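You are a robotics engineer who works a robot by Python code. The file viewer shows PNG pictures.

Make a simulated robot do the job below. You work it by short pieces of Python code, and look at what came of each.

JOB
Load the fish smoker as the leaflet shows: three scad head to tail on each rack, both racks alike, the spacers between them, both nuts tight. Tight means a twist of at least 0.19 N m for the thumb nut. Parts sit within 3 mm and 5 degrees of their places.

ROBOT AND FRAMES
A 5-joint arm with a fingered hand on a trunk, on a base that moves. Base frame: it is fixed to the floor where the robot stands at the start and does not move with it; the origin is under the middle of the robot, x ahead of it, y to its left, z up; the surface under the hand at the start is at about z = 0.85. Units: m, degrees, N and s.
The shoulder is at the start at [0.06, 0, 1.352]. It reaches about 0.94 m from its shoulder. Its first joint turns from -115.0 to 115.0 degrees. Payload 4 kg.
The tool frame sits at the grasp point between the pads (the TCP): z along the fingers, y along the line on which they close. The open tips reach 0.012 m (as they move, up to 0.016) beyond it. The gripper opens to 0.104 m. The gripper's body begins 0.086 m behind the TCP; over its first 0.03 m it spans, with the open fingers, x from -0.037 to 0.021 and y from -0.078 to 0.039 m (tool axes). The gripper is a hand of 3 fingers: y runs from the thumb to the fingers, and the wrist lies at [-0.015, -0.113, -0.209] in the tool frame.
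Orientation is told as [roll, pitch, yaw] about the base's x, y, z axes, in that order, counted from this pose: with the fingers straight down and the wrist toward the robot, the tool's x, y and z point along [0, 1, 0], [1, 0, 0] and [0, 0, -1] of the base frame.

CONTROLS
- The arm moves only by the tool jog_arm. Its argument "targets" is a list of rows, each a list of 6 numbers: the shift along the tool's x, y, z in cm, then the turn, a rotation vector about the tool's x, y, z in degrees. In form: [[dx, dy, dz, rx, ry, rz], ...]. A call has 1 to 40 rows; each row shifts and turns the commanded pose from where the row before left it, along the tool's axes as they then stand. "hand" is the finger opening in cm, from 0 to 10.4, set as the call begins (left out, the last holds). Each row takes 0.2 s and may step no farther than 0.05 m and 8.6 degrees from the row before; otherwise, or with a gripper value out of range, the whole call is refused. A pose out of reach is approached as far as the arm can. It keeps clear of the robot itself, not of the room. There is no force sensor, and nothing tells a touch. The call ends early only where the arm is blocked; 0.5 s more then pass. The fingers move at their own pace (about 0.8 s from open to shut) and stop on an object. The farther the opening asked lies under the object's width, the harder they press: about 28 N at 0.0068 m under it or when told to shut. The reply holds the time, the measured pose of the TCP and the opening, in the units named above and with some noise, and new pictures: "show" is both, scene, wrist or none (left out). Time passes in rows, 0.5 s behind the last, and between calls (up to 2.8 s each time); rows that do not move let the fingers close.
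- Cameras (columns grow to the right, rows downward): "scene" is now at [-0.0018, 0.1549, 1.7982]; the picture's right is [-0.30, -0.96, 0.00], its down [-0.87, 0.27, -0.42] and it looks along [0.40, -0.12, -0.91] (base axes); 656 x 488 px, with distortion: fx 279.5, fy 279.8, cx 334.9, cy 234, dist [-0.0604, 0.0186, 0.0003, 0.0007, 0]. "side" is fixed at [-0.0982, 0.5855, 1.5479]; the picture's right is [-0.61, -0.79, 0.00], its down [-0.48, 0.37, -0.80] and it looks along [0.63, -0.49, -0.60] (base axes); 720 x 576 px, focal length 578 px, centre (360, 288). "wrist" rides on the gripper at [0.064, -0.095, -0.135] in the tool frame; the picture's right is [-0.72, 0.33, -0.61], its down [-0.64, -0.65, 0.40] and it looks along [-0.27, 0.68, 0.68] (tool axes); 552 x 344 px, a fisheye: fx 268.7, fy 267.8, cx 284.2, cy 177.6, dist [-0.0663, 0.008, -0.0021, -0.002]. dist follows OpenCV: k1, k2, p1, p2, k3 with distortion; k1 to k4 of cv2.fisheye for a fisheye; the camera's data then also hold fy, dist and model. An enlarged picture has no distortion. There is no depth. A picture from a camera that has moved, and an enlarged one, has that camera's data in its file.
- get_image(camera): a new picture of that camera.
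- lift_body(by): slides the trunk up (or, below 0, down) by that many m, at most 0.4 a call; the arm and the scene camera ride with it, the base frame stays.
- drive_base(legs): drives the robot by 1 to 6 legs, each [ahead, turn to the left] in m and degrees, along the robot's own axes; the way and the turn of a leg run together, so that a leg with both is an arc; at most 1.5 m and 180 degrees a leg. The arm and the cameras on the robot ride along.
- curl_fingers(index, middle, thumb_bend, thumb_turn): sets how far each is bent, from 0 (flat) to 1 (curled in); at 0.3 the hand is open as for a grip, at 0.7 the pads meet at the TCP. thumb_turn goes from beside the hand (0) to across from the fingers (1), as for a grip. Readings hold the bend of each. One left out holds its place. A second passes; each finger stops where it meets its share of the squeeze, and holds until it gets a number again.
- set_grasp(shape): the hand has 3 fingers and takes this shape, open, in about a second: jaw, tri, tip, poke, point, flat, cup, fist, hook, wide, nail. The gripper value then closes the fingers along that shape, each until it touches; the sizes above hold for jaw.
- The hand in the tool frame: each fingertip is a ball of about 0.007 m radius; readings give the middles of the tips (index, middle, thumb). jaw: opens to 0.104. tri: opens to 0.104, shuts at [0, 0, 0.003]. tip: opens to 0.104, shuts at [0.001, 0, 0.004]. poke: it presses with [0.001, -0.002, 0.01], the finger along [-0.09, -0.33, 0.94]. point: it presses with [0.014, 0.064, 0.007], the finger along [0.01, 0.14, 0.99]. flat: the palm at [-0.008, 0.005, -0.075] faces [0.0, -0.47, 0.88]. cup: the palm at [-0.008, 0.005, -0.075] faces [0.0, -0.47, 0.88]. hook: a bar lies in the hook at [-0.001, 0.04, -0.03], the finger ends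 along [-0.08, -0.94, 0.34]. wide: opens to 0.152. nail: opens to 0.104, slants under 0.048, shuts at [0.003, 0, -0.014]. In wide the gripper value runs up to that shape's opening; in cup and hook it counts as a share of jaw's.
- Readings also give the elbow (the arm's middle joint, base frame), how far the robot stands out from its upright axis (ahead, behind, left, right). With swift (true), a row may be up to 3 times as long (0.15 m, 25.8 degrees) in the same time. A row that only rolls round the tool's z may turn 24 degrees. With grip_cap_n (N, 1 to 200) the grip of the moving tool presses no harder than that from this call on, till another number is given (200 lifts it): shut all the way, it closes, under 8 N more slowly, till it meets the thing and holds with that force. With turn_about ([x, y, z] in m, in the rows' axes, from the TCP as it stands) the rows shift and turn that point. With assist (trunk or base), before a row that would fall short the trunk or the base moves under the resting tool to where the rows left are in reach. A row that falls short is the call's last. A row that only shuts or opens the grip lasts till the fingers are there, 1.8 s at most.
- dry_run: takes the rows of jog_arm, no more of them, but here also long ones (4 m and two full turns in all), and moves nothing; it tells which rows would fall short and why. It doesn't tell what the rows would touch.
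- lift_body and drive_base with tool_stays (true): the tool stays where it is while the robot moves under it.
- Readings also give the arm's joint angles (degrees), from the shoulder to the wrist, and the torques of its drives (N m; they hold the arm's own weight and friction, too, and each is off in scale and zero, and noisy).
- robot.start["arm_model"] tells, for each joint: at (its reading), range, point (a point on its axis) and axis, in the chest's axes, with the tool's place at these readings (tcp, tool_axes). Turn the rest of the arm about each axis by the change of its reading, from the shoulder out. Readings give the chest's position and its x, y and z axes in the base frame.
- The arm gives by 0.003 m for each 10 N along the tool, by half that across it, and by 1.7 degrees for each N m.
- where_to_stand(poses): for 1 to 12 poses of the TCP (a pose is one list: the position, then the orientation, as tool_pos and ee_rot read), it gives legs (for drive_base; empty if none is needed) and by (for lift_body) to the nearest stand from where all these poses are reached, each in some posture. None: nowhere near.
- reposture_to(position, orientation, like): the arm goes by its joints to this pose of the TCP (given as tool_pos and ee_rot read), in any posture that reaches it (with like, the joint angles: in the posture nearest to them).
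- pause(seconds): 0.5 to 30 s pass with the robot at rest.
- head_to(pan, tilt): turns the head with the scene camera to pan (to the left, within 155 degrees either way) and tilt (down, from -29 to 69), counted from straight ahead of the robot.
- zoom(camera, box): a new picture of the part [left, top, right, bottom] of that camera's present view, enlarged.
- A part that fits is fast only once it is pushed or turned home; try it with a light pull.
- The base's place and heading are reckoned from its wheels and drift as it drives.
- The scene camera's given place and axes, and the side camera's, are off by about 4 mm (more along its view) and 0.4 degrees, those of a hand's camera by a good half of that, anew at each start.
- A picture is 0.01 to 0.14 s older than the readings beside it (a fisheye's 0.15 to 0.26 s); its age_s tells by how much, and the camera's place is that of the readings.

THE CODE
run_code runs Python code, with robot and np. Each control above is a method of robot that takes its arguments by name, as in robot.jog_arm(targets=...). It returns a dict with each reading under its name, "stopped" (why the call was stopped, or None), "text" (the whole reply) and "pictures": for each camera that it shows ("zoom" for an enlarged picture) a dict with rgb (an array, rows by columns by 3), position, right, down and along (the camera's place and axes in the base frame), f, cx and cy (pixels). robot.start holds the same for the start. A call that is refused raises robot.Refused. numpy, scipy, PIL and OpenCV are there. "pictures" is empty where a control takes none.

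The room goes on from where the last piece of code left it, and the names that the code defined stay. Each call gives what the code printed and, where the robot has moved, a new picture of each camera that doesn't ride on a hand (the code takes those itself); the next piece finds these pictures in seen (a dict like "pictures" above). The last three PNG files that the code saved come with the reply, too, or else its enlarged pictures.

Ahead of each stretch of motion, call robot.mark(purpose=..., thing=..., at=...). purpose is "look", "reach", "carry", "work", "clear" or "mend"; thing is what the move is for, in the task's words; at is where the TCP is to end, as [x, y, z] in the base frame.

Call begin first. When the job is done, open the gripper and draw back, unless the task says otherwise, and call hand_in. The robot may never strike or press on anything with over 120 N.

Request:
begin()

```text
The code runs in /workdir/runs/start0.
time_s: 0.0
tool_pos: [0.4015, -0.1984, 1.0206]
ee_rot: [2.7, -28.5, -34.8]
width: 0.1036
shape: jaw
bend: [0.3, 0.3, 0.3, 0.97]
fingertips: [[0.0059, 0.0579, 0.0037], [-0.011, 0.0581, 0.0046], [0.0002, -0.0595, 0.0021]]
joint angles: [32.5, 60.6, 0.0, 145.1, 0.0, -91.3, 2.5]
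joint torques: [0.7, -14.68, -0.05, -0.01, 0.18, -1.16, -0.03]
elbow: [0.3255, -0.1671, 1.4846]
trunk travel left (down, up): [-0.865, 0.125]
robot x, y, heading: [-0.0003, -0.0026, 0.1]
stands out: [0.46, 0.286, 0.326, 0.326]
chest position: [-0.0001, -0.0001, 1.3521]
chest axes: [[1.0, 0.0, 0.0], [0.0, 1.0, 0.0], [0.0, 0.0, 1.0]]
head pan, tilt: [-17.2, 65.3]
at 0 s; pictures: scene, side
```

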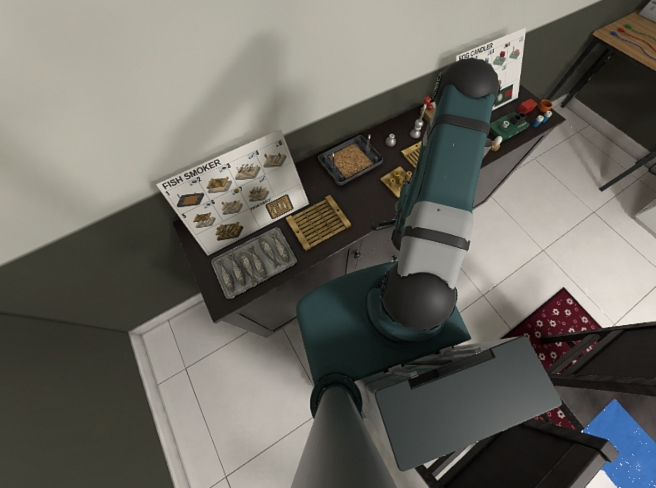

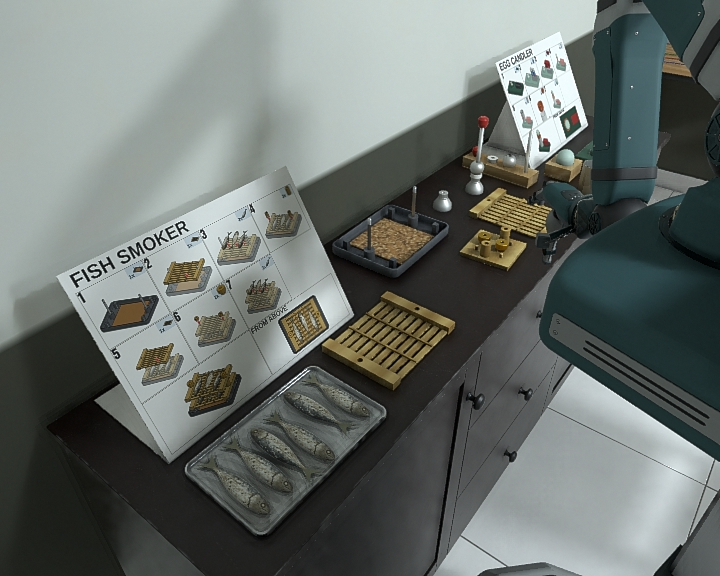

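```python
import numpy as np, json
from PIL import Image
print({k:v for k,v in robot.start.items() if k not in('pictures',)})
def sv(p,name):
    Image.fromarray(p['rgb']).save(name)
def Z(cam,box,name=None):
    r=robot.zoom(camera=cam,box=box)
    p=r['pictures']['zoom']
    if name: sv(p,name)
    return p
p=Z('side',[50,160,360,470],'a.png'); print(p['rgb'].shape, {k:v for k,v in p.items() if k!='rgb'})
p=Z('scene',[150,120,320,260],'b.png')
p=Z('side',[320,100,600,310],'c.png')
```

```text
{'stopped': None, 'text': 'time_s: 0.0\ntool_pos: [0.4015, -0.1984, 1.0206]\nee_rot: [2.7, -28.5, -34.8]\nwidth: 0.1036\nshape: jaw\nbend: [0.3, 0.3, 0.3, 0.97]\nfingertips: [[0.0059, 0.0579, 0.0037], [-0.011, 0.0581, 0.0046], [0.0002, -0.0595, 0.0021]]\njoint angles: [32.5, 60.6, 0.0, 145.1, 0.0, -91.3, 2.5]\njoint torques: [0.7, -14.68, -0.05, -0.01, 0.18, -1.16, -0.03]\nelbow: [0.3255, -0.1671, 1.4846]\ntrunk travel left (down, up): [-0.865, 0.125]\nrobot x, y, heading: [-0.0003, -0.0026, 0.1]\nstands out: [0.46, 0.286, 0.326, 0.326]\nchest position: [-0.0001, -0.0001, 1.3521]\nchest axes: [[1.0, 0.0, 0.0], [0.0, 1.0, 0.0], [0.0, 0.0, 1.0]]\nhead pan, tilt: [-17.2, 65.3]', 'time_s': 0.0, 'tool_pos': [0.4015, -0.1984, 1.0206], 'ee_rot': [2.7, -28.5, -34.8], 'width': 0.1036, 'shape': 'jaw', 'bend': [0.3, 0.3, 0.3, 0.97], 'fingertips': [[0.0059, 0.0579, 0.0037], [-0.011, 0.0581, 0.0046], [0.0002, -0.0595, 0.0021]], 'joint angles': [32.5, 60.6, 0.0, 145.1, 0.0, -91.3, 2.5], 'joint torques': [0.7, -14.68, -0.05, -0.01, 0.18, -1.16, -0.03], 'elbow': [0.3255, -0.1671, 1.4846], 'trunk travel left (down, up)': [-0.865, 0.125], 'robot x, y, heading': [-0.0003, -0.0026, 0.1], 'stands out': [0.46, 0.286, 0.326, 0.326], 'chest position': [-0.0001, -0.0001, 1.3521], 'chest axes': [[1.0, 0.0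, 0.0], [0.0, 1.0, 0.0], [0.0, 0.0, 1.0]], 'head pan, tilt': [-17.2, 65.3], 'arm_model': {'at': [32.51, 60.63, 0.0, 145.1, 0.0, -91.32, 2.51], 'range': [[-112.0, 112.0], [-18.0, 155.0], [0.0, 0.0], [2.0, 147.0], [0.0, 0.0], [-115.0, 115.0], [-172.0, 172.0]], 'point': [[0.06, 0.0, -0.0999], [0.06, 0.0, 0.0001], [0.1348, -0.0477, 0.05], [0.3248, -0.1688, 0.1339], [0.3117, -0.1604, 0.0155], [0.2234, -0.1042, -0.2017], [0.2772, -0.1384, -0.2307]], 'axis': [[0.0, 0.0, -1.0], [0.5374, 0.8433, 0.0], [0.0, 0.0, 0.0], [0.5374, 0.8433, 0.0], [0.0, 0.0, 0.0], [0.5374, 0.8433, 0.0], [0.7679, -0.4894, -0.4133]], 'slides': [False, False, False, False, False, False, False], 'tcp': [0.401, -0.1976, -0.3305], 'tool_axes': [[0.5522, 0.8328, 0.0399], [0.7214, -0.5012, 0.4778], [0.4179, -0.2351, -0.8775]]}}
(576, 720, 3) {'position': array([-0.0982,  0.5855,  1.5479]), 'right': array([-0.6105, -0.792 ,  0.    ]), 'down': array([-0.476 ,  0.3669, -0.7993]), 'along': array([ 0.6331, -0.488 , -0.6009]), 'f': 1074.8, 'cx': 648.0, 'cy': 237.8, 'age_s': 0.106}
at 0 s; pictures: a.png, b.png, c.png
```

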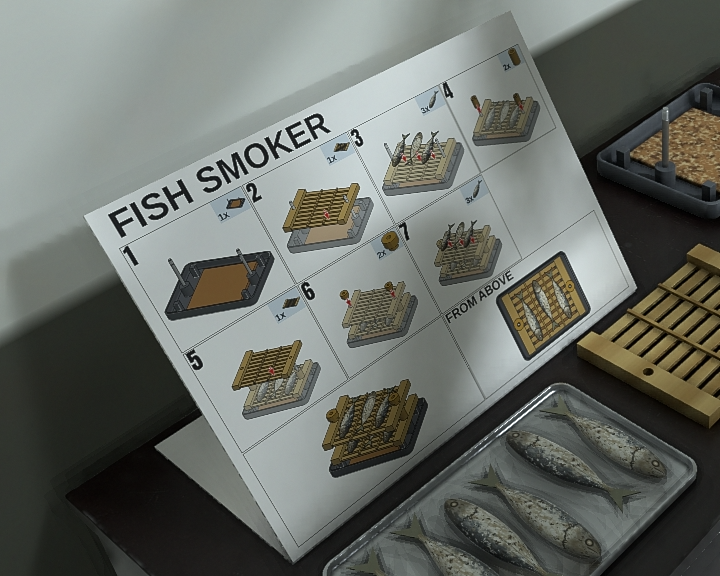

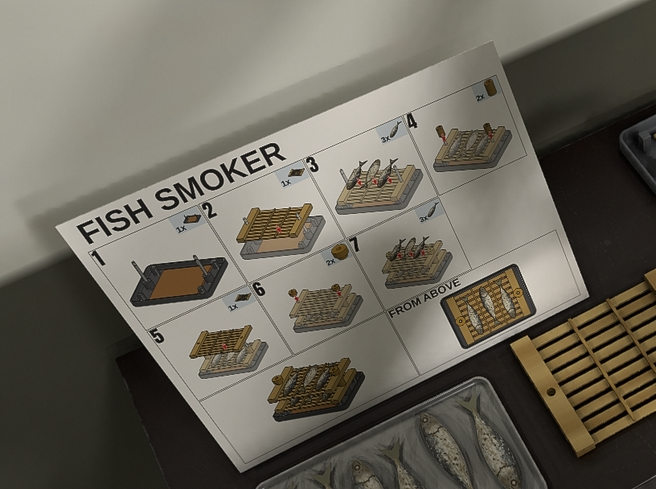

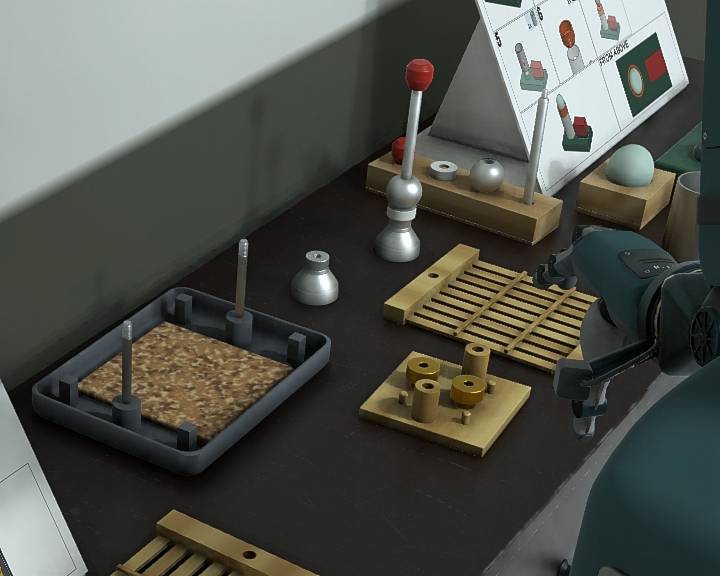

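```python
p=Z('side',[260,275,340,365],'a.png')
p=Z('side',[195,180,315,280],'b.png')
p=Z('side',[170,345,260,425],'c.png')
```

```text
at 0 s; pictures: a.png, b.png, c.png
```

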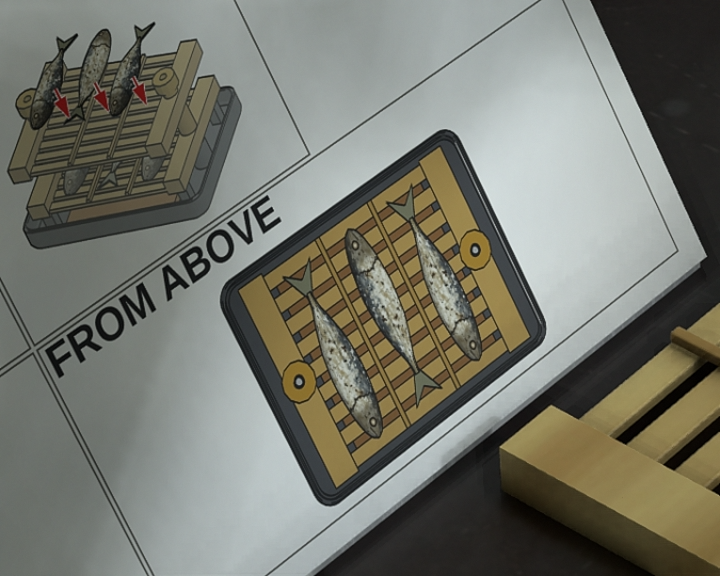

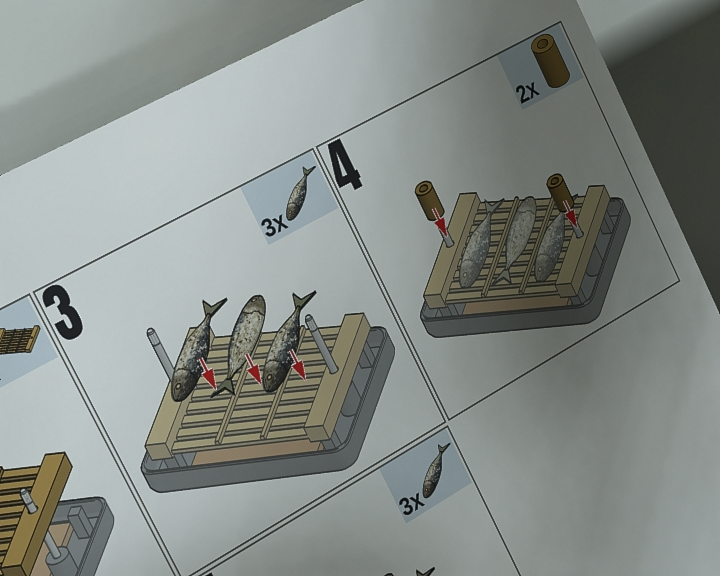

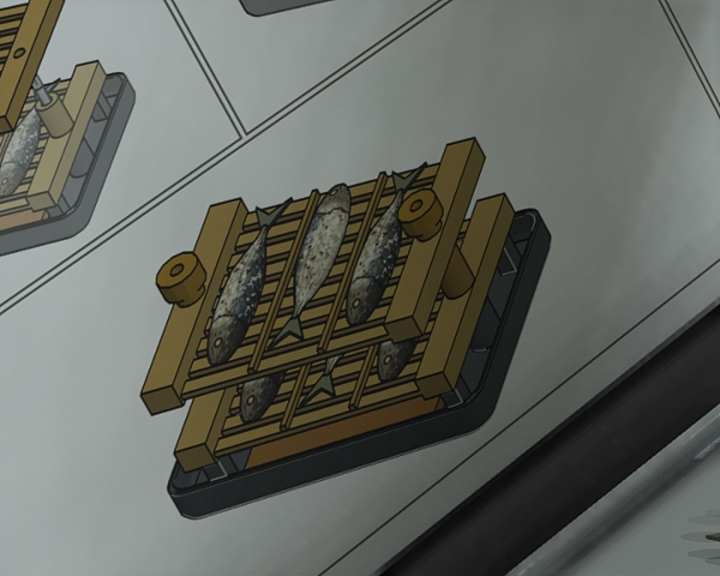

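```python
p=Z('scene',[255,182,305,226],'a.png')
p=Z('side',[180,245,300,355],'b.png')
p=Z('side',[90,230,220,390],'c.png')
```

```text
at 0 s; pictures: a.png, b.png, c.png
```

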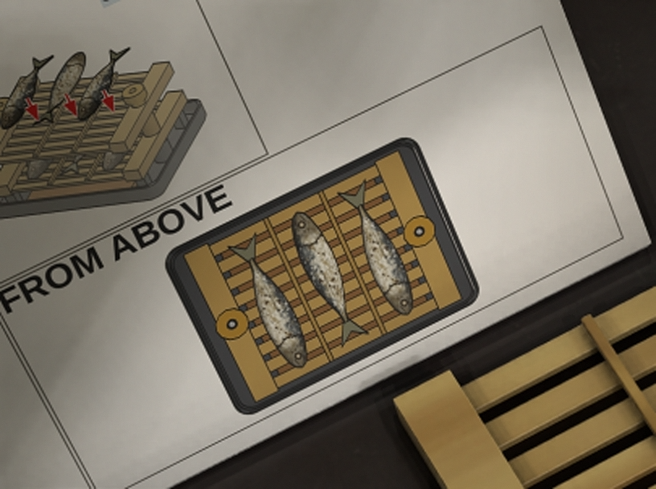

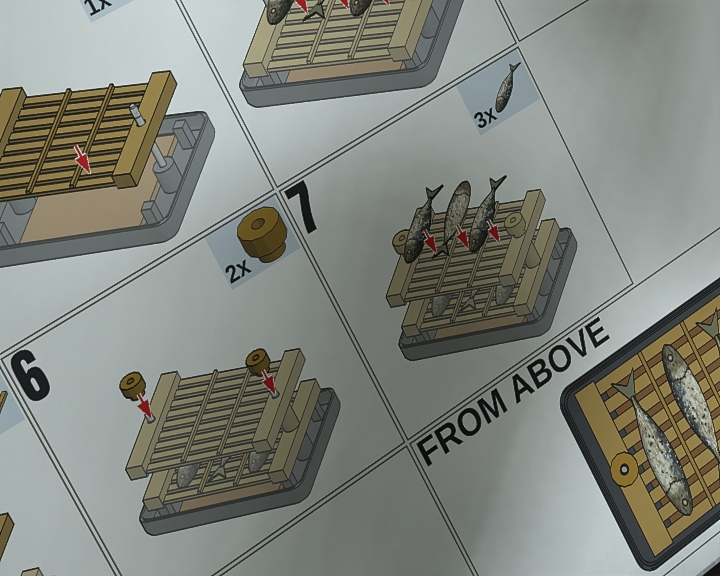

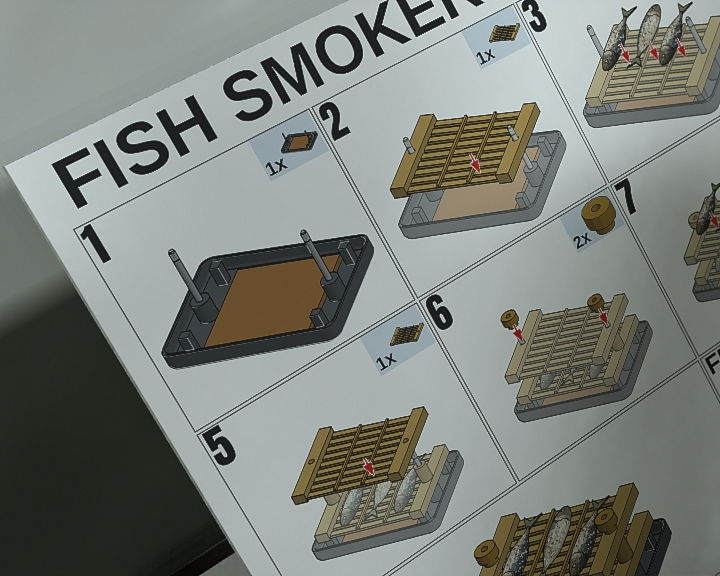

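```python
p=Z('side',[175,360,395,540],'a.png')
p=Z('scene',[205,220,305,305],'b.png')
p=Z('scene',[310,125,430,215],'c.png')
```

```text
at 0 s; pictures: a.png, b.png, c.png
```

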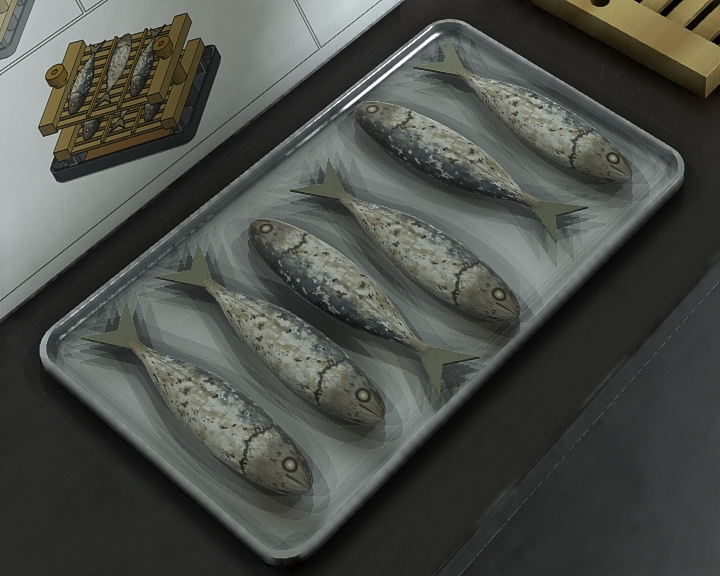

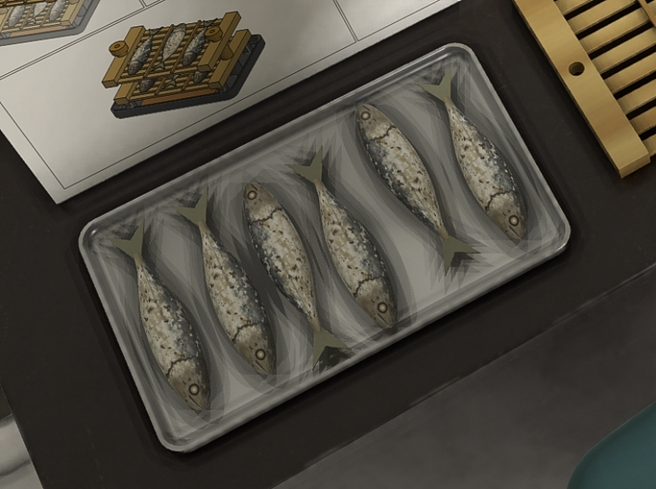

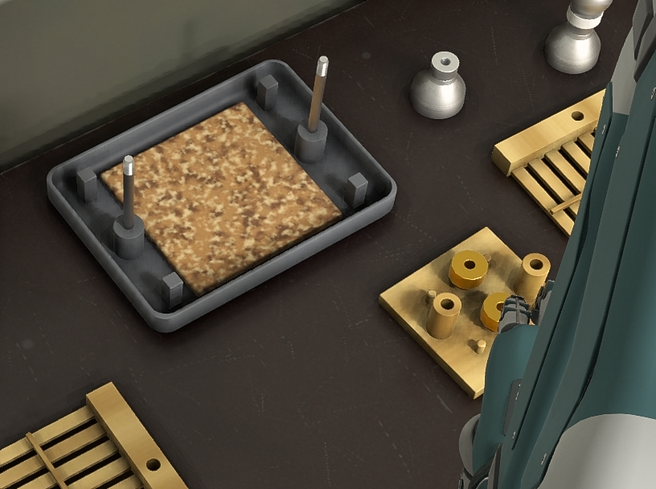

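```python
p=Z('side',[455,215,535,280],'a.png')
p=Z('side',[315,280,465,400],'b.png')
p=Z('side',[325,175,460,285],'c.png')
```

```text
at 0 s; pictures: a.png, b.png, c.png
```

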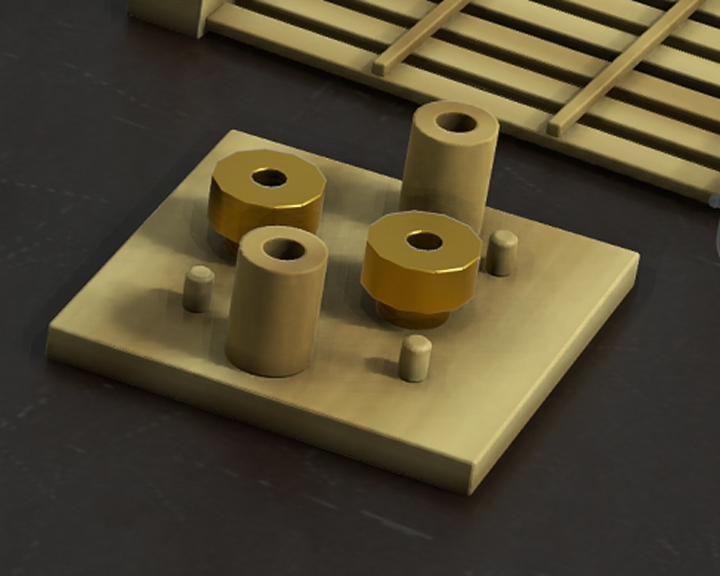

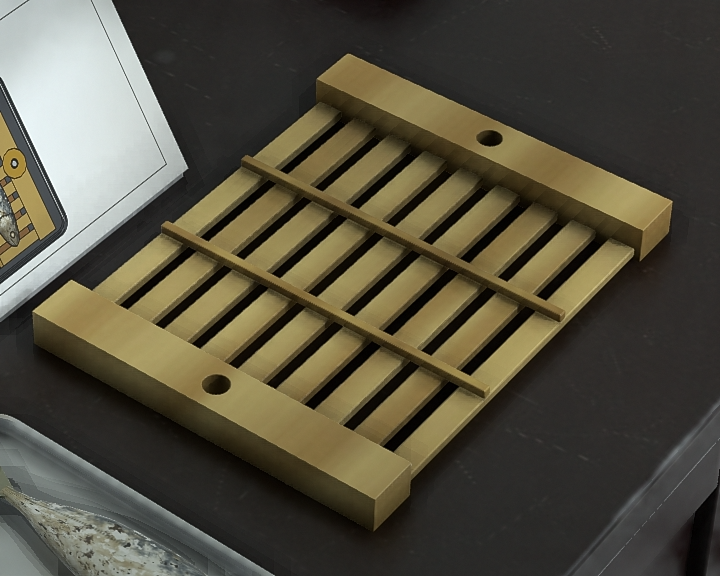

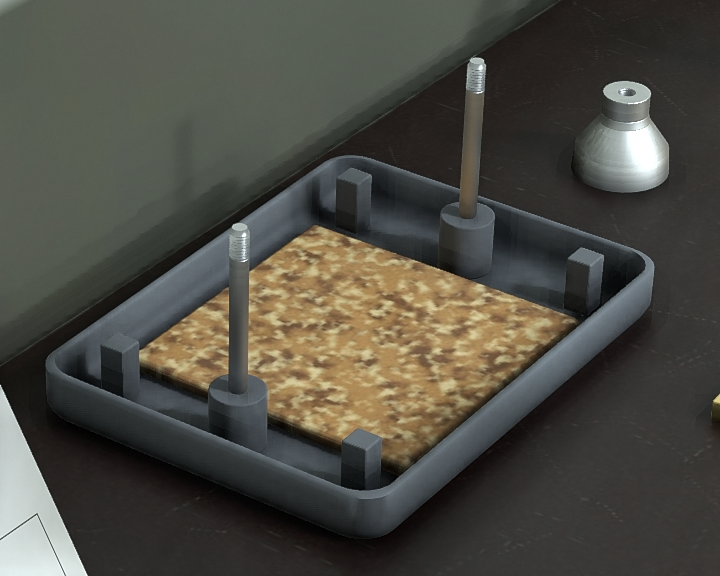

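```python
import cv2
from scipy.spatial.transform import Rotation as Rot
from scipy.optimize import least_squares
np.set_printoptions(precision=4,suppress=True,linewidth=160)
def ray(p,u,v):
    if 'dist' in p and p.get('dist') is not None:
        K=np.array([[p['f'],0,p['cx']],[0,p.get('fy',p['f']),p['cy']],[0,0,1.]])
        pt=np.array([[[u,v]]],float)
        if 'fish' in str(p.get('model')): x,y=cv2.fisheye.undistortPoints(pt,K,np.array(p['dist'],float)).ravel()
        else: x,y=cv2.undistortPoints(pt,K,np.array(p['dist'],float)).ravel()
    else: x,y=(u-p['cx'])/p['f'],(v-p['cy'])/p['f']
    d=np.array(p['right'])*x+np.array(p['down'])*y+np.array(p['along'])
    return np.array(p['position'],float),d/np.linalg.norm(d)
def onz(p,u,v,z):
    o,d=ray(p,u,v); return o+d*(z-o[2])/d[2]
def tri(*obs):
    A=np.zeros((3,3));b=np.zeros(3);rs=[]
    for p,u,v in obs:
        o,d=ray(p,u,v);M=np.eye(3)-np.outer(d,d);A+=M;b+=M@o;rs.append((o,M))
    X=np.linalg.solve(A,b)
    return X,max(np.linalg.norm(M@(X-o)) for o,M in rs)
def proj(p,X):
    X=np.atleast_2d(X)-np.array(p['position'])
    c=np.stack([X@p['right'],X@p['down'],X@p['along']],1)
    if 'dist' in p and p.get('dist') is not None:
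        K=np.array([[p['f'],0,p['cx']],[0,p.get('fy',p['f']),p['cy']],[0,0,1.]])
        if 'fish' in str(p.get('model')): return cv2.fisheye.projectPoints(c[None].astype(float),np.zeros(3),np.zeros(3),K,np.array(p['dist'],float))[0].reshape(-1,2)
        return cv2.projectPoints(c.astype(float),np.zeros(3),np.zeros(3),K,np.array(p['dist'],float))[0].reshape(-1,2)
    return np.stack([p['cx']+p['f']*c[:,0]/c[:,2],p['cy']+p['f']*c[:,1]/c[:,2]],1)
S0=robot.start['pictures']
for k in S0: print(k,{a:b for a,b in S0[k].items() if a!='rgb'})
pan_s=Z('side',[325,175,460,285]); pan_c=Z('scene',[310,125,430,215])
for n,a,b in [('rodL',(239,228),(129,158)),('rodR',(477,61),(323,59)),('postBL',(120,342),(87,173)),('postFL',(361,438),(173,279)),('postBR',(353,175),(267,81)),('postFR',(584,256),(358,179))]:
    print(n,tri((pan_s,*a),(pan_c,*b)))
r1_s=Z('side',[315,280,465,400]); r1_c=Z('scene',[280,190,360,255],'a.png')
w=robot.get_image(camera='wrist')['pictures']['wrist']; print({a:b for a,b in w.items() if a!='rgb'})
Image.fromarray(w['rgb']).resize((1104,688),Image.LANCZOS).save('b.png')
# top view
def topview(p,x0,x1,y0,y1,z,res,name=None):
    xs=np.arange(x1,x0,-res); ys=np.arange(y1,y0,-res)
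    XX,YY=np.meshgrid(xs,ys,indexing='ij')
    uv=proj(p,np.stack([XX.ravel(),YY.ravel(),np.full(XX.size,z)],1)).reshape(*XX.shape,2).astype(np.float32)
    im=cv2.remap(p['rgb'],uv[...,0],uv[...,1],cv2.INTER_CUBIC)
    if name: Image.fromarray(im).save(name)
    return im
im=topview(S0['scene'],-0.1,0.8,-1.1,0.7,0.85,0.0015,'c.png')
```

```text
scene {'position': array([-0.0018,  0.1549,  1.7982]), 'right': array([-0.2959, -0.9552,  0.    ]), 'down': array([-0.8681,  0.2689, -0.4172]), 'along': array([ 0.3985, -0.1235, -0.9088]), 'f': 279.5, 'cx': 334.9, 'cy': 234.0, 'fy': 279.8, 'dist': array([-0.0604,  0.0186,  0.0003,  0.0007,  0.    ]), 'model': 'radial', 'age_s': 0.025}
wrist {'position': array([ 0.311 , -0.0654,  1.097 ]), 'right': array([-0.4188, -0.6188,  0.6647]), 'down': array([-0.655 , -0.3012, -0.693 ]), 'along': array([ 0.6289, -0.7256, -0.2792]), 'f': 268.7, 'cx': 284.2, 'cy': 177.6, 'fy': 267.8, 'dist': array([-0.0663,  0.008 , -0.0021, -0.002 ]), 'model': 'fisheye', 'age_s': 0.222}
side {'position': array([-0.0982,  0.5855,  1.5479]), 'right': array([-0.6105, -0.792 ,  0.    ]), 'down': array([-0.476 ,  0.3669, -0.7993]), 'along': array([ 0.6331, -0.488 , -0.6009]), 'f': 578.5, 'cx': 360.0, 'cy': 288.0, 'age_s': 0.106}
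rodL (array([ 0.6979, -0.0542,  0.9551]), np.float64(0.0019481988851679953))
rodR (array([ 0.7433, -0.2187,  0.9568]), np.float64(0.0022302008188384674))
postBL (array([ 0.7538, -0.0369,  0.8819]), np.float64(0.001827466616954496))
postFL (array([ 0.6392, -0.07  ,  0.8818]), np.float64(0.0022724020145844467))
postBR (array([ 0.7992, -0.2003,  0.8838]), np.float64(0.0021935080948289444))
postFR (array([ 0.6869, -0.2356,  0.8818]), np.float64(0.0025631966467102776))
{'position': array([ 0.311 , -0.0654,  1.097 ]), 'right': array([-0.4188, -0.6188,  0.6647]), 'down': array([-0.655 , -0.3012, -0.693 ]), 'along': array([ 0.6289, -0.7256, -0.2792]), 'f': 268.7, 'cx': 284.2, 'cy': 177.6, 'fy': 267.8, 'dist': array([-0.0663,  0.008 , -0.0021, -0.002 ]), 'model': 'fisheye', 'age_s': 0.222}
at 0 s; pictures: a.png, b.png, c.png
```

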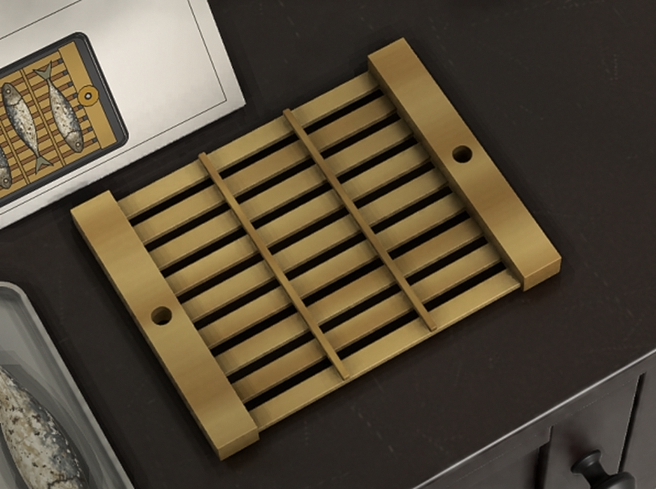

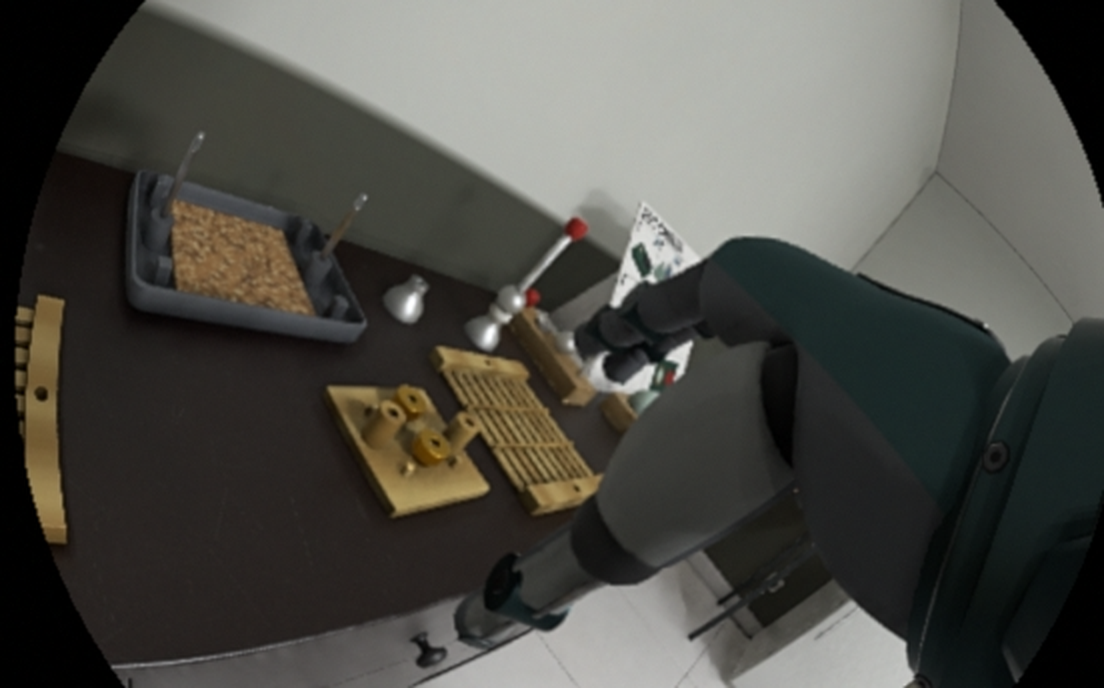

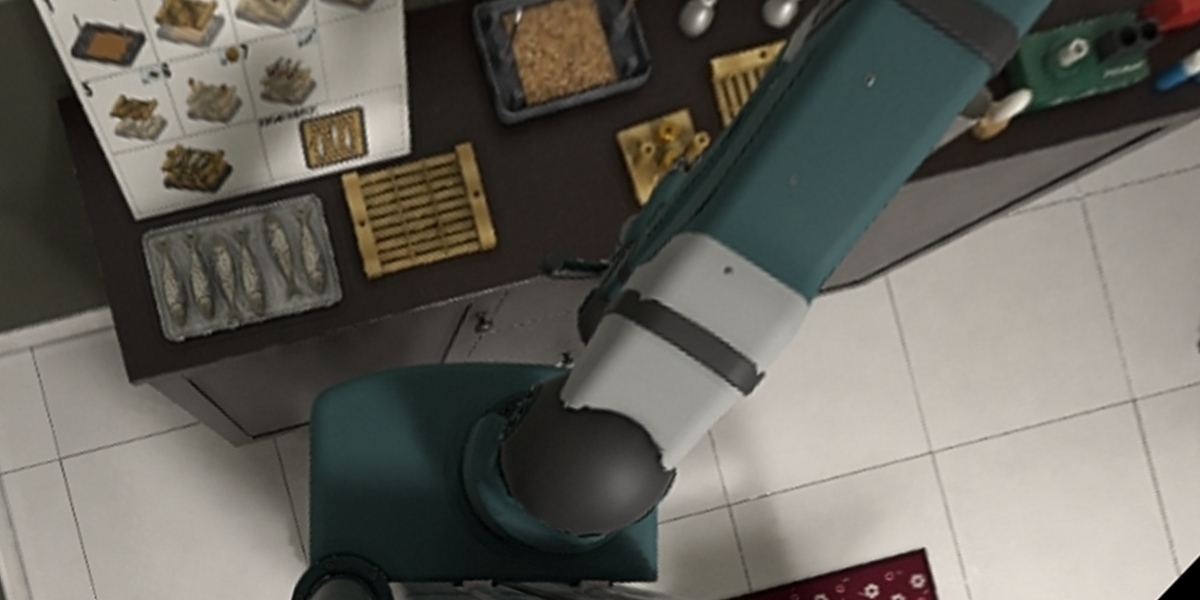

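```python
for n,a,b in [('holeL',(216,384),(161,315)),('holeR',(489,138),(462,153)),('L back out',(33,312),(71,209)),('L front out',(376,499),(220,447)),('L front in',(411,463),(258,429)),('R back in',(317,82),(368,54)),('R back out',(349,54),(403,38)),('R front out',(673,201),(561,257)),('R front in',(642,232),(526,276)),('R front in bottom',(640,260),(524,292)),('L front out bottom',(374,531),(223,460)),('div1 front',(487,391),(346,377)),('div2 front',(562,315),(434,328)),('slat front R',(634,248),(520,286))]:
    print(n,tri((r1_s,*a),(r1_c,*b)))
sc=S0['scene'];sd=S0['side']
print('counter corner FL',onz(sc,213,321,.85),'edge',onz(sc,390,225,.85),onz(sc,565,120,.85),'BL',onz(sc,174,222,.85),onz(sd,48,428,.85))
print('back edge',onz(sd,330,243,.85),onz(sd,440,168,.85))
im=topview(sc,-1.2,1.2,-2.2,1.3,0.0,0.003)
im=im.copy()
for x in np.arange(-1,1.01,.5):
    r=int((1.2-x)/.003); cv2.line(im,(0,r),(im.shape[1],r),(255,255,0),1); cv2.putText(im,f'x={x}',(2,r-2),0,.5,(255,255,0))
for y in np.arange(-2,1.01,.5):
    c=int((1.3-y)/.003); cv2.line(im,(c,0),(c,im.shape[0]),(255,255,0),1); cv2.putText(im,f'y={y}',(c+2,12),0,.5,(255,255,0))
Image.fromarray(im).save('a.png')
Z('scene',[330,240,656,488],'b.png');
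Z('side',[400,290,720,576],'c.png');
```

```text
holeL (array([0.4552, 0.1573, 0.8703]), np.float64(0.0015786265486214149))
holeR (array([ 0.4992, -0.0107,  0.869 ]), np.float64(0.001889372387560791))
L back out (array([0.5259, 0.1861, 0.8691]), np.float64(0.0013326775763965086))
L front out (array([0.3804, 0.1474, 0.8687]), np.float64(0.0017716789236597668))
L front in (array([0.3842, 0.128 , 0.8699]), np.float64(0.0024937765821537007))
R back in (array([0.5706, 0.0177, 0.8664]), np.float64(0.0012053983116824065))
R back out (array([ 0.5735, -0.0018,  0.8693]), np.float64(0.0017962885924199055))
R front out (array([ 0.4281, -0.0397,  0.8696]), np.float64(0.0020083863200275978))
R front in (array([ 0.4246, -0.0204,  0.8668]), np.float64(0.002052292233994268))
R front in bottom (array([ 0.422 , -0.0187,  0.8554]), np.float64(0.0024135989566423798))
L front out bottom (array([0.3799, 0.1477, 0.8537]), np.float64(0.002067751885175972))
div1 front (array([0.4   , 0.0795, 0.8631]), np.float64(0.001821875963503838))
div2 front (array([0.4131, 0.0309, 0.8622]), np.float64(0.0020480919211323077))
slat front R (array([ 0.4235, -0.0166,  0.8612]), np.float64(0.0027345115051609116))
counter corner FL [0.2309 0.506  0.85  ] edge [ 0.388  -0.1849  0.85  ] [ 0.6634 -1.2119  0.85  ] BL [0.6481 0.6083 0.85  ] [0.6461 0.61   0.85  ]
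back edge [ 0.8109 -0.0305  0.85  ] [ 0.9403 -0.495   0.85  ]
at 0 s; pictures: a.png, b.png, c.png
```

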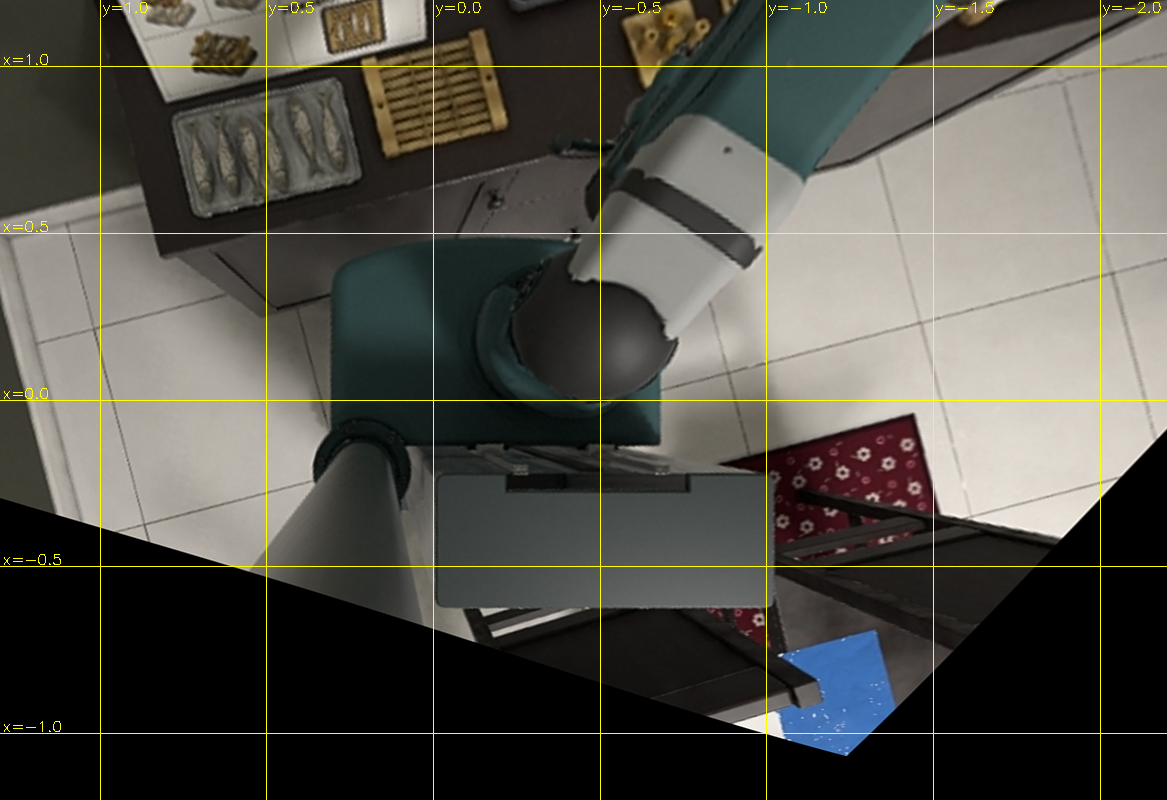

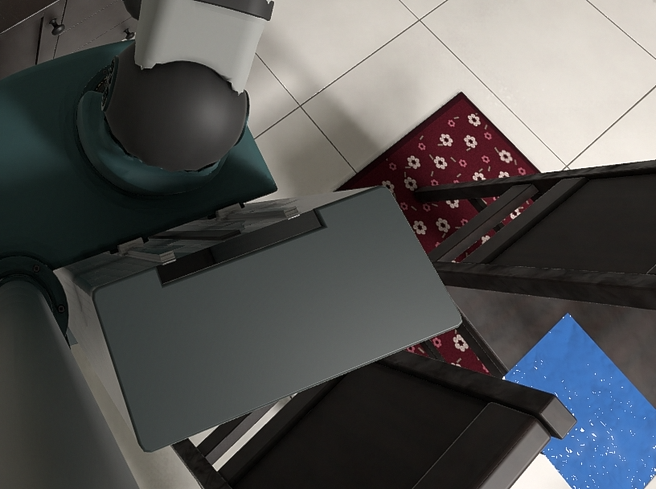

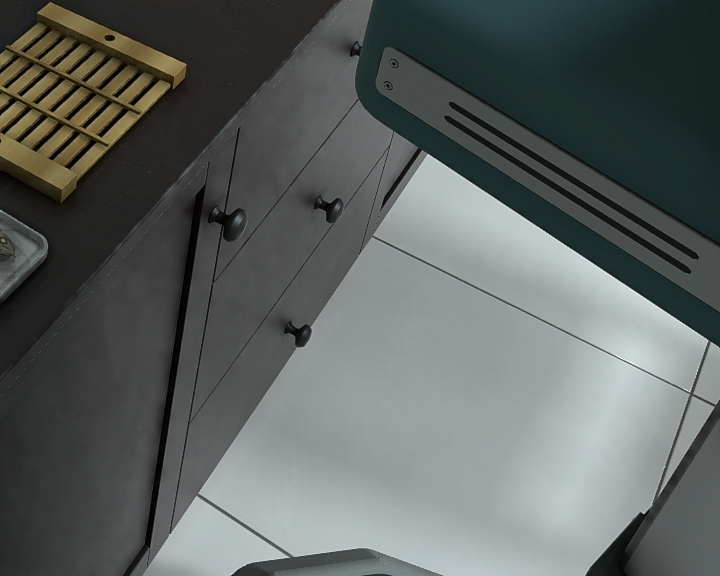

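```python
robot.mark(purpose='look',thing='finger shape for a level pinch on the racks and scad',at=[0.4015,-0.1984,1.0206])
FS=[]
def curl(**k):
    r=robot.curl_fingers(**k); FS.append((r['bend'],r['fingertips'])); 
    t=np.array(r['fingertips'])
    print('bend',r['bend'],'stopped',r['stopped'],'width',r['width'])
    for n,q in zip('IMT',t): print('  ',n,q,'x,h,d mm',np.round(1000*np.array([q[0],.7986*q[1]-.602*q[2],.602*q[1]+.7986*q[2]]),1))
    return r
FS.append((robot.start['bend'],robot.start['fingertips']))
r=curl(index=0.55,middle=0.75,thumb_bend=0.45,thumb_turn=0.5)
w=robot.get_image(camera='wrist')['pictures']['wrist'];Image.fromarray(w['rgb']).resize((1104,688),Image.LANCZOS).save('a.png')
Z('side',[515,170,635,280],'b.png');
```

```text
bend [0.54, 0.72, 0.45, 0.8] stopped None width 0.06
   I [0.0056 0.0284 0.0046] x,h,d mm [ 5.6 19.9 20.8]
   M [-0.0098  0.0056 -0.0009] x,h,d mm [-9.8  5.   2.7]
   T [ 0.0316 -0.0423  0.0004] x,h,d mm [ 31.6 -34.  -25.1]
at 1 s; pictures: scene, side, a.png, b.png
```

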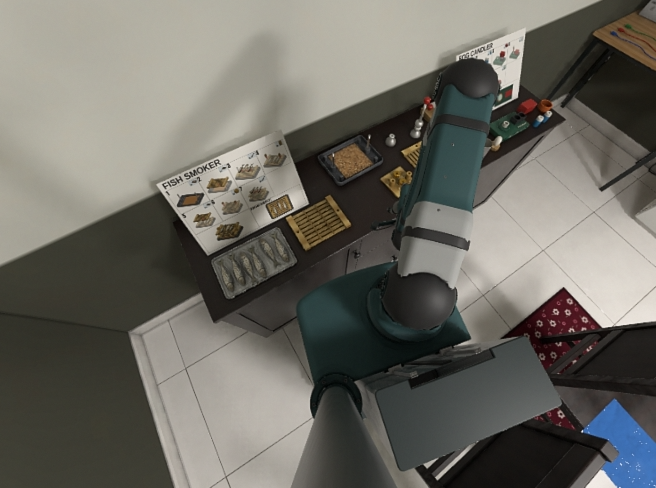

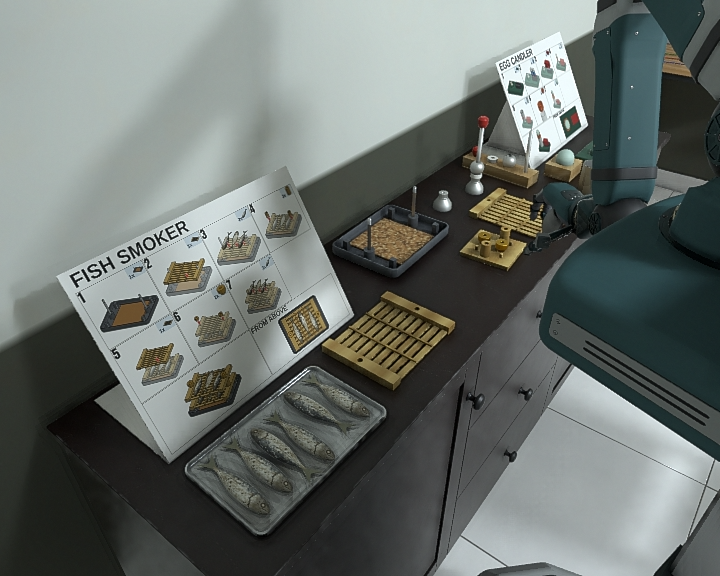

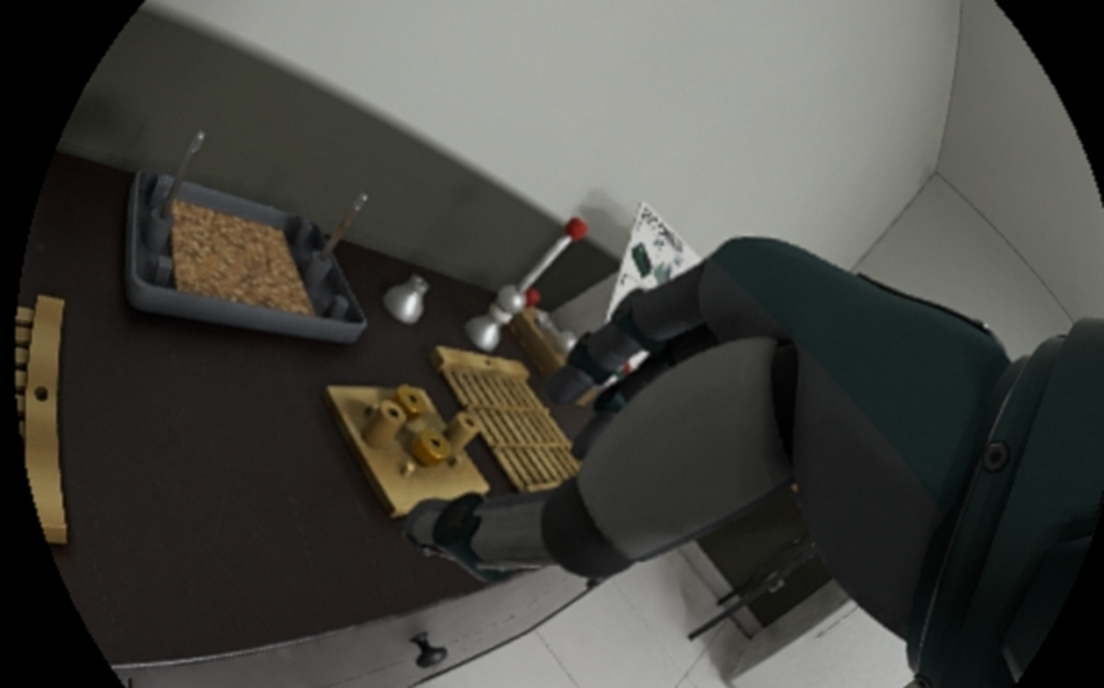

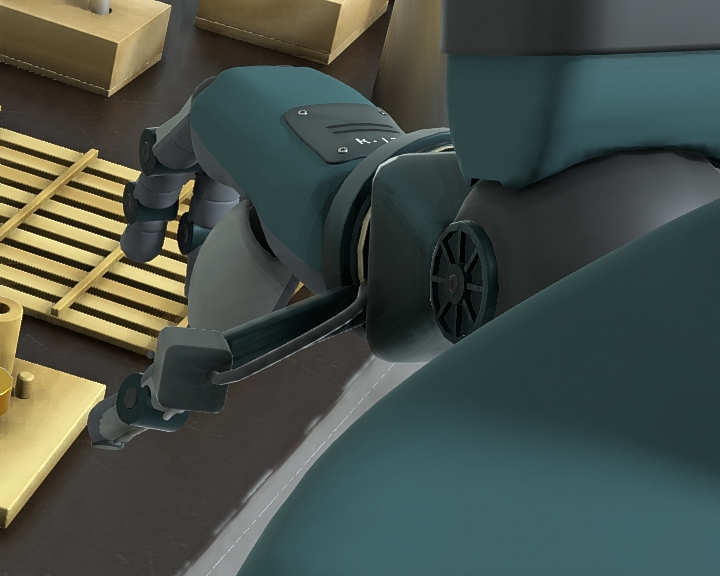

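```python
r=robot.get_image(camera='wrist'); print(r['text']); print(r.keys())
```

```text
taken
dict_keys(['stopped', 'text', 'taken', 'pictures'])
at 1 s; pictures: none, as the robot has not moved
```

```python
r=curl(index=0.85,middle=1.0,thumb_bend=0.75,thumb_turn=0.5)
w=robot.get_image(camera='wrist')['pictures']['wrist'];Image.fromarray(w['rgb']).resize((1104,688),Image.LANCZOS).save('a.png')
Z('side',[515,170,635,280],'b.png');
print(r['text'])
```

```text
bend [0.81, 0.89, 0.78, 0.65] stopped None width 0.035
   I [ 0.0042 -0.013  -0.0169] x,h,d mm [  4.2  -0.2 -21.3]
   M [-0.0102 -0.0195 -0.0356] x,h,d mm [-10.2   5.9 -40.2]
   T [ 0.0522  0.0017 -0.012 ] x,h,d mm [52.2  8.6 -8.6]
time_s: 2.6
tool_pos: [0.4015, -0.1984, 1.0206]
ee_rot: [2.7, -28.5, -34.8]
width: 0.035
shape: fingers
bend: [0.81, 0.89, 0.78, 0.65]
fingertips: [[0.0042, -0.013, -0.0169], [-0.0102, -0.0195, -0.0356], [0.0522, 0.0017, -0.012]]
joint angles: [32.5, 60.6, 0.0, 145.1, 0.0, -91.3, 2.5]
joint torques: [0.75, -14.64, -0.03, -0.17, 0.18, -1.13, -0.03]
elbow: [0.3255, -0.1671, 1.4846]
trunk travel left (down, up): [-0.865, 0.125]
robot x, y, heading: [-0.0003, -0.0026, 0.1]
stands out: [0.437, 0.286, 0.326, 0.326]
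chest position: [-0.0001, -0.0001, 1.3521]
chest axes: [[1.0, 0.0, 0.0], [0.0, 1.0, 0.0], [0.0, 0.0, 1.0]]
head pan, tilt: [-17.2, 65.3]
at 3 s; pictures: scene, side, a.png, b.png
```

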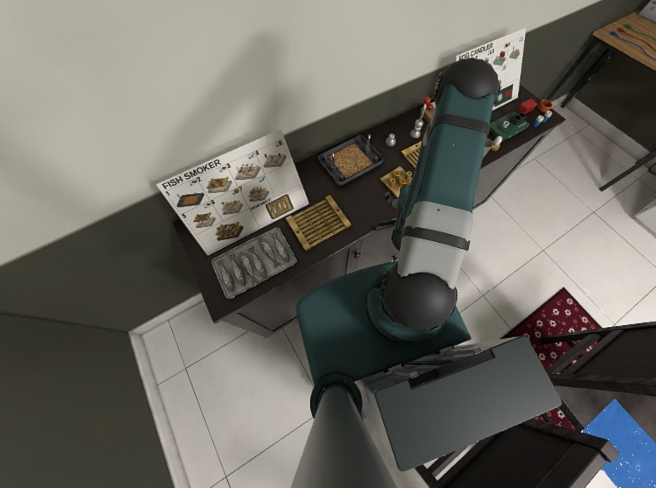

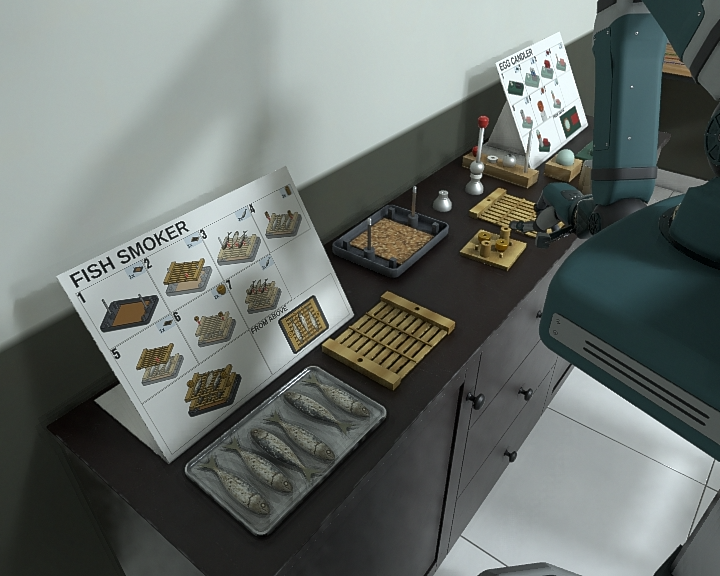

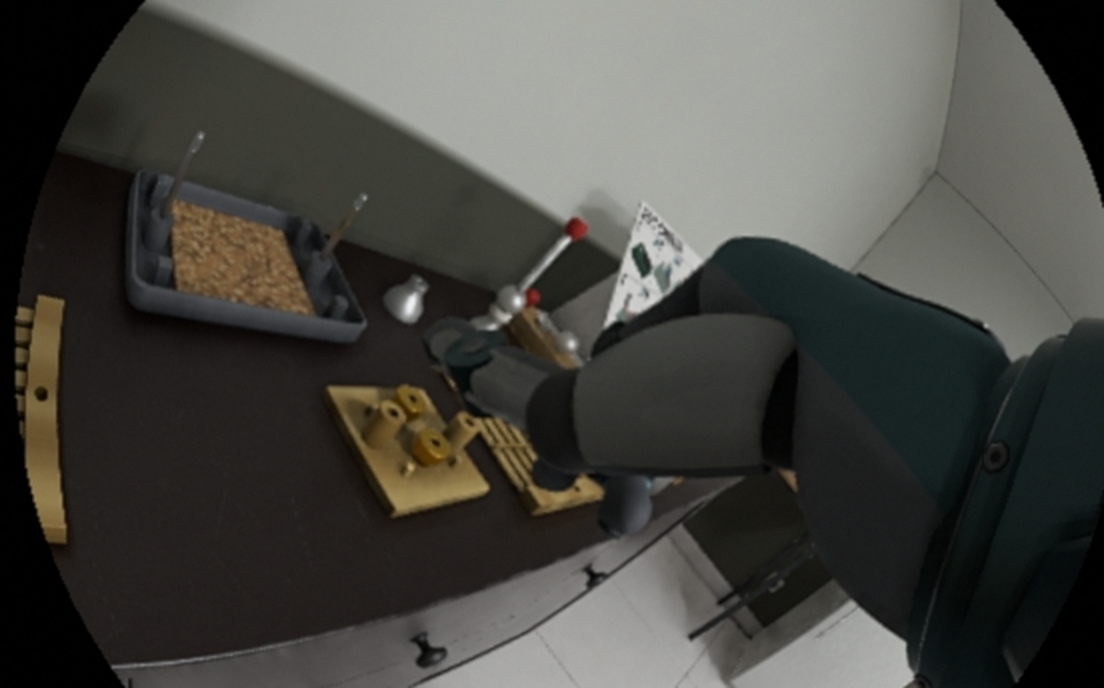

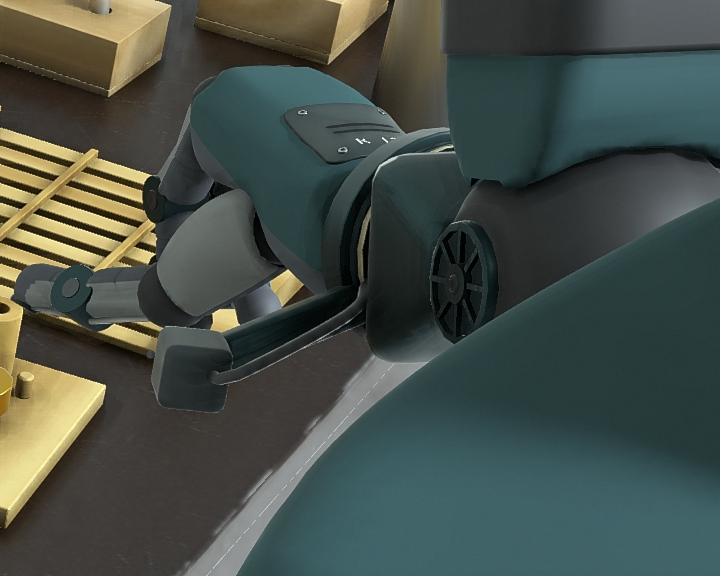

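```python
R0=np.array([[0,1,0],[1,0,0],[0,0,-1.]]).T
def Rof(e): return Rot.from_euler('xyz',e,degrees=True).as_matrix()@R0
print(Rof([2.7,-28.5,-34.8]).T, robot.start['arm_model']['tool_axes'])
def tipsW(r): return np.array(r['tool_pos'])+np.array(r['fingertips'])@Rof(r['ee_rot']).T
def draw(p,pts,name,scale=1,rad=None,col=(255,0,0)):
    im=p['rgb'].copy()
    if scale!=1: im=cv2.resize(im,None,fx=scale,fy=scale,interpolation=cv2.INTER_CUBIC)
    for X,q in zip(np.atleast_2d(pts),proj(p,pts)):
        c=tuple(int(round(((a+.5)*scale-.5)*16)) for a in q)
        rr=3 if rad is None else rad*p['f']*scale/np.linalg.norm(X-p['position'])
        cv2.circle(im,c,int(rr*16),col,1,cv2.LINE_AA,4)
    Image.fromarray(im).save(name)
w=robot.get_image(camera='wrist')['pictures']['wrist']
last=dict(tool_pos=[0.4015,-0.1984,1.0206],ee_rot=[2.7,-28.5,-34.8],fingertips=FS[-1][1])
draw(w,tipsW(last),'a.png',2,.007)
p=Z('side',[505,170,625,280]);draw(p,tipsW(last),'b.png',1,.007)
```

```text
[[ 0.5516  0.8331  0.0414]
 [ 0.7216 -0.5016  0.4772]
 [ 0.4183 -0.2333 -0.8778]] [[0.5522, 0.8328, 0.0399], [0.7214, -0.5012, 0.4778], [0.4179, -0.2351, -0.8775]]
at 3 s; pictures: a.png, b.png
```

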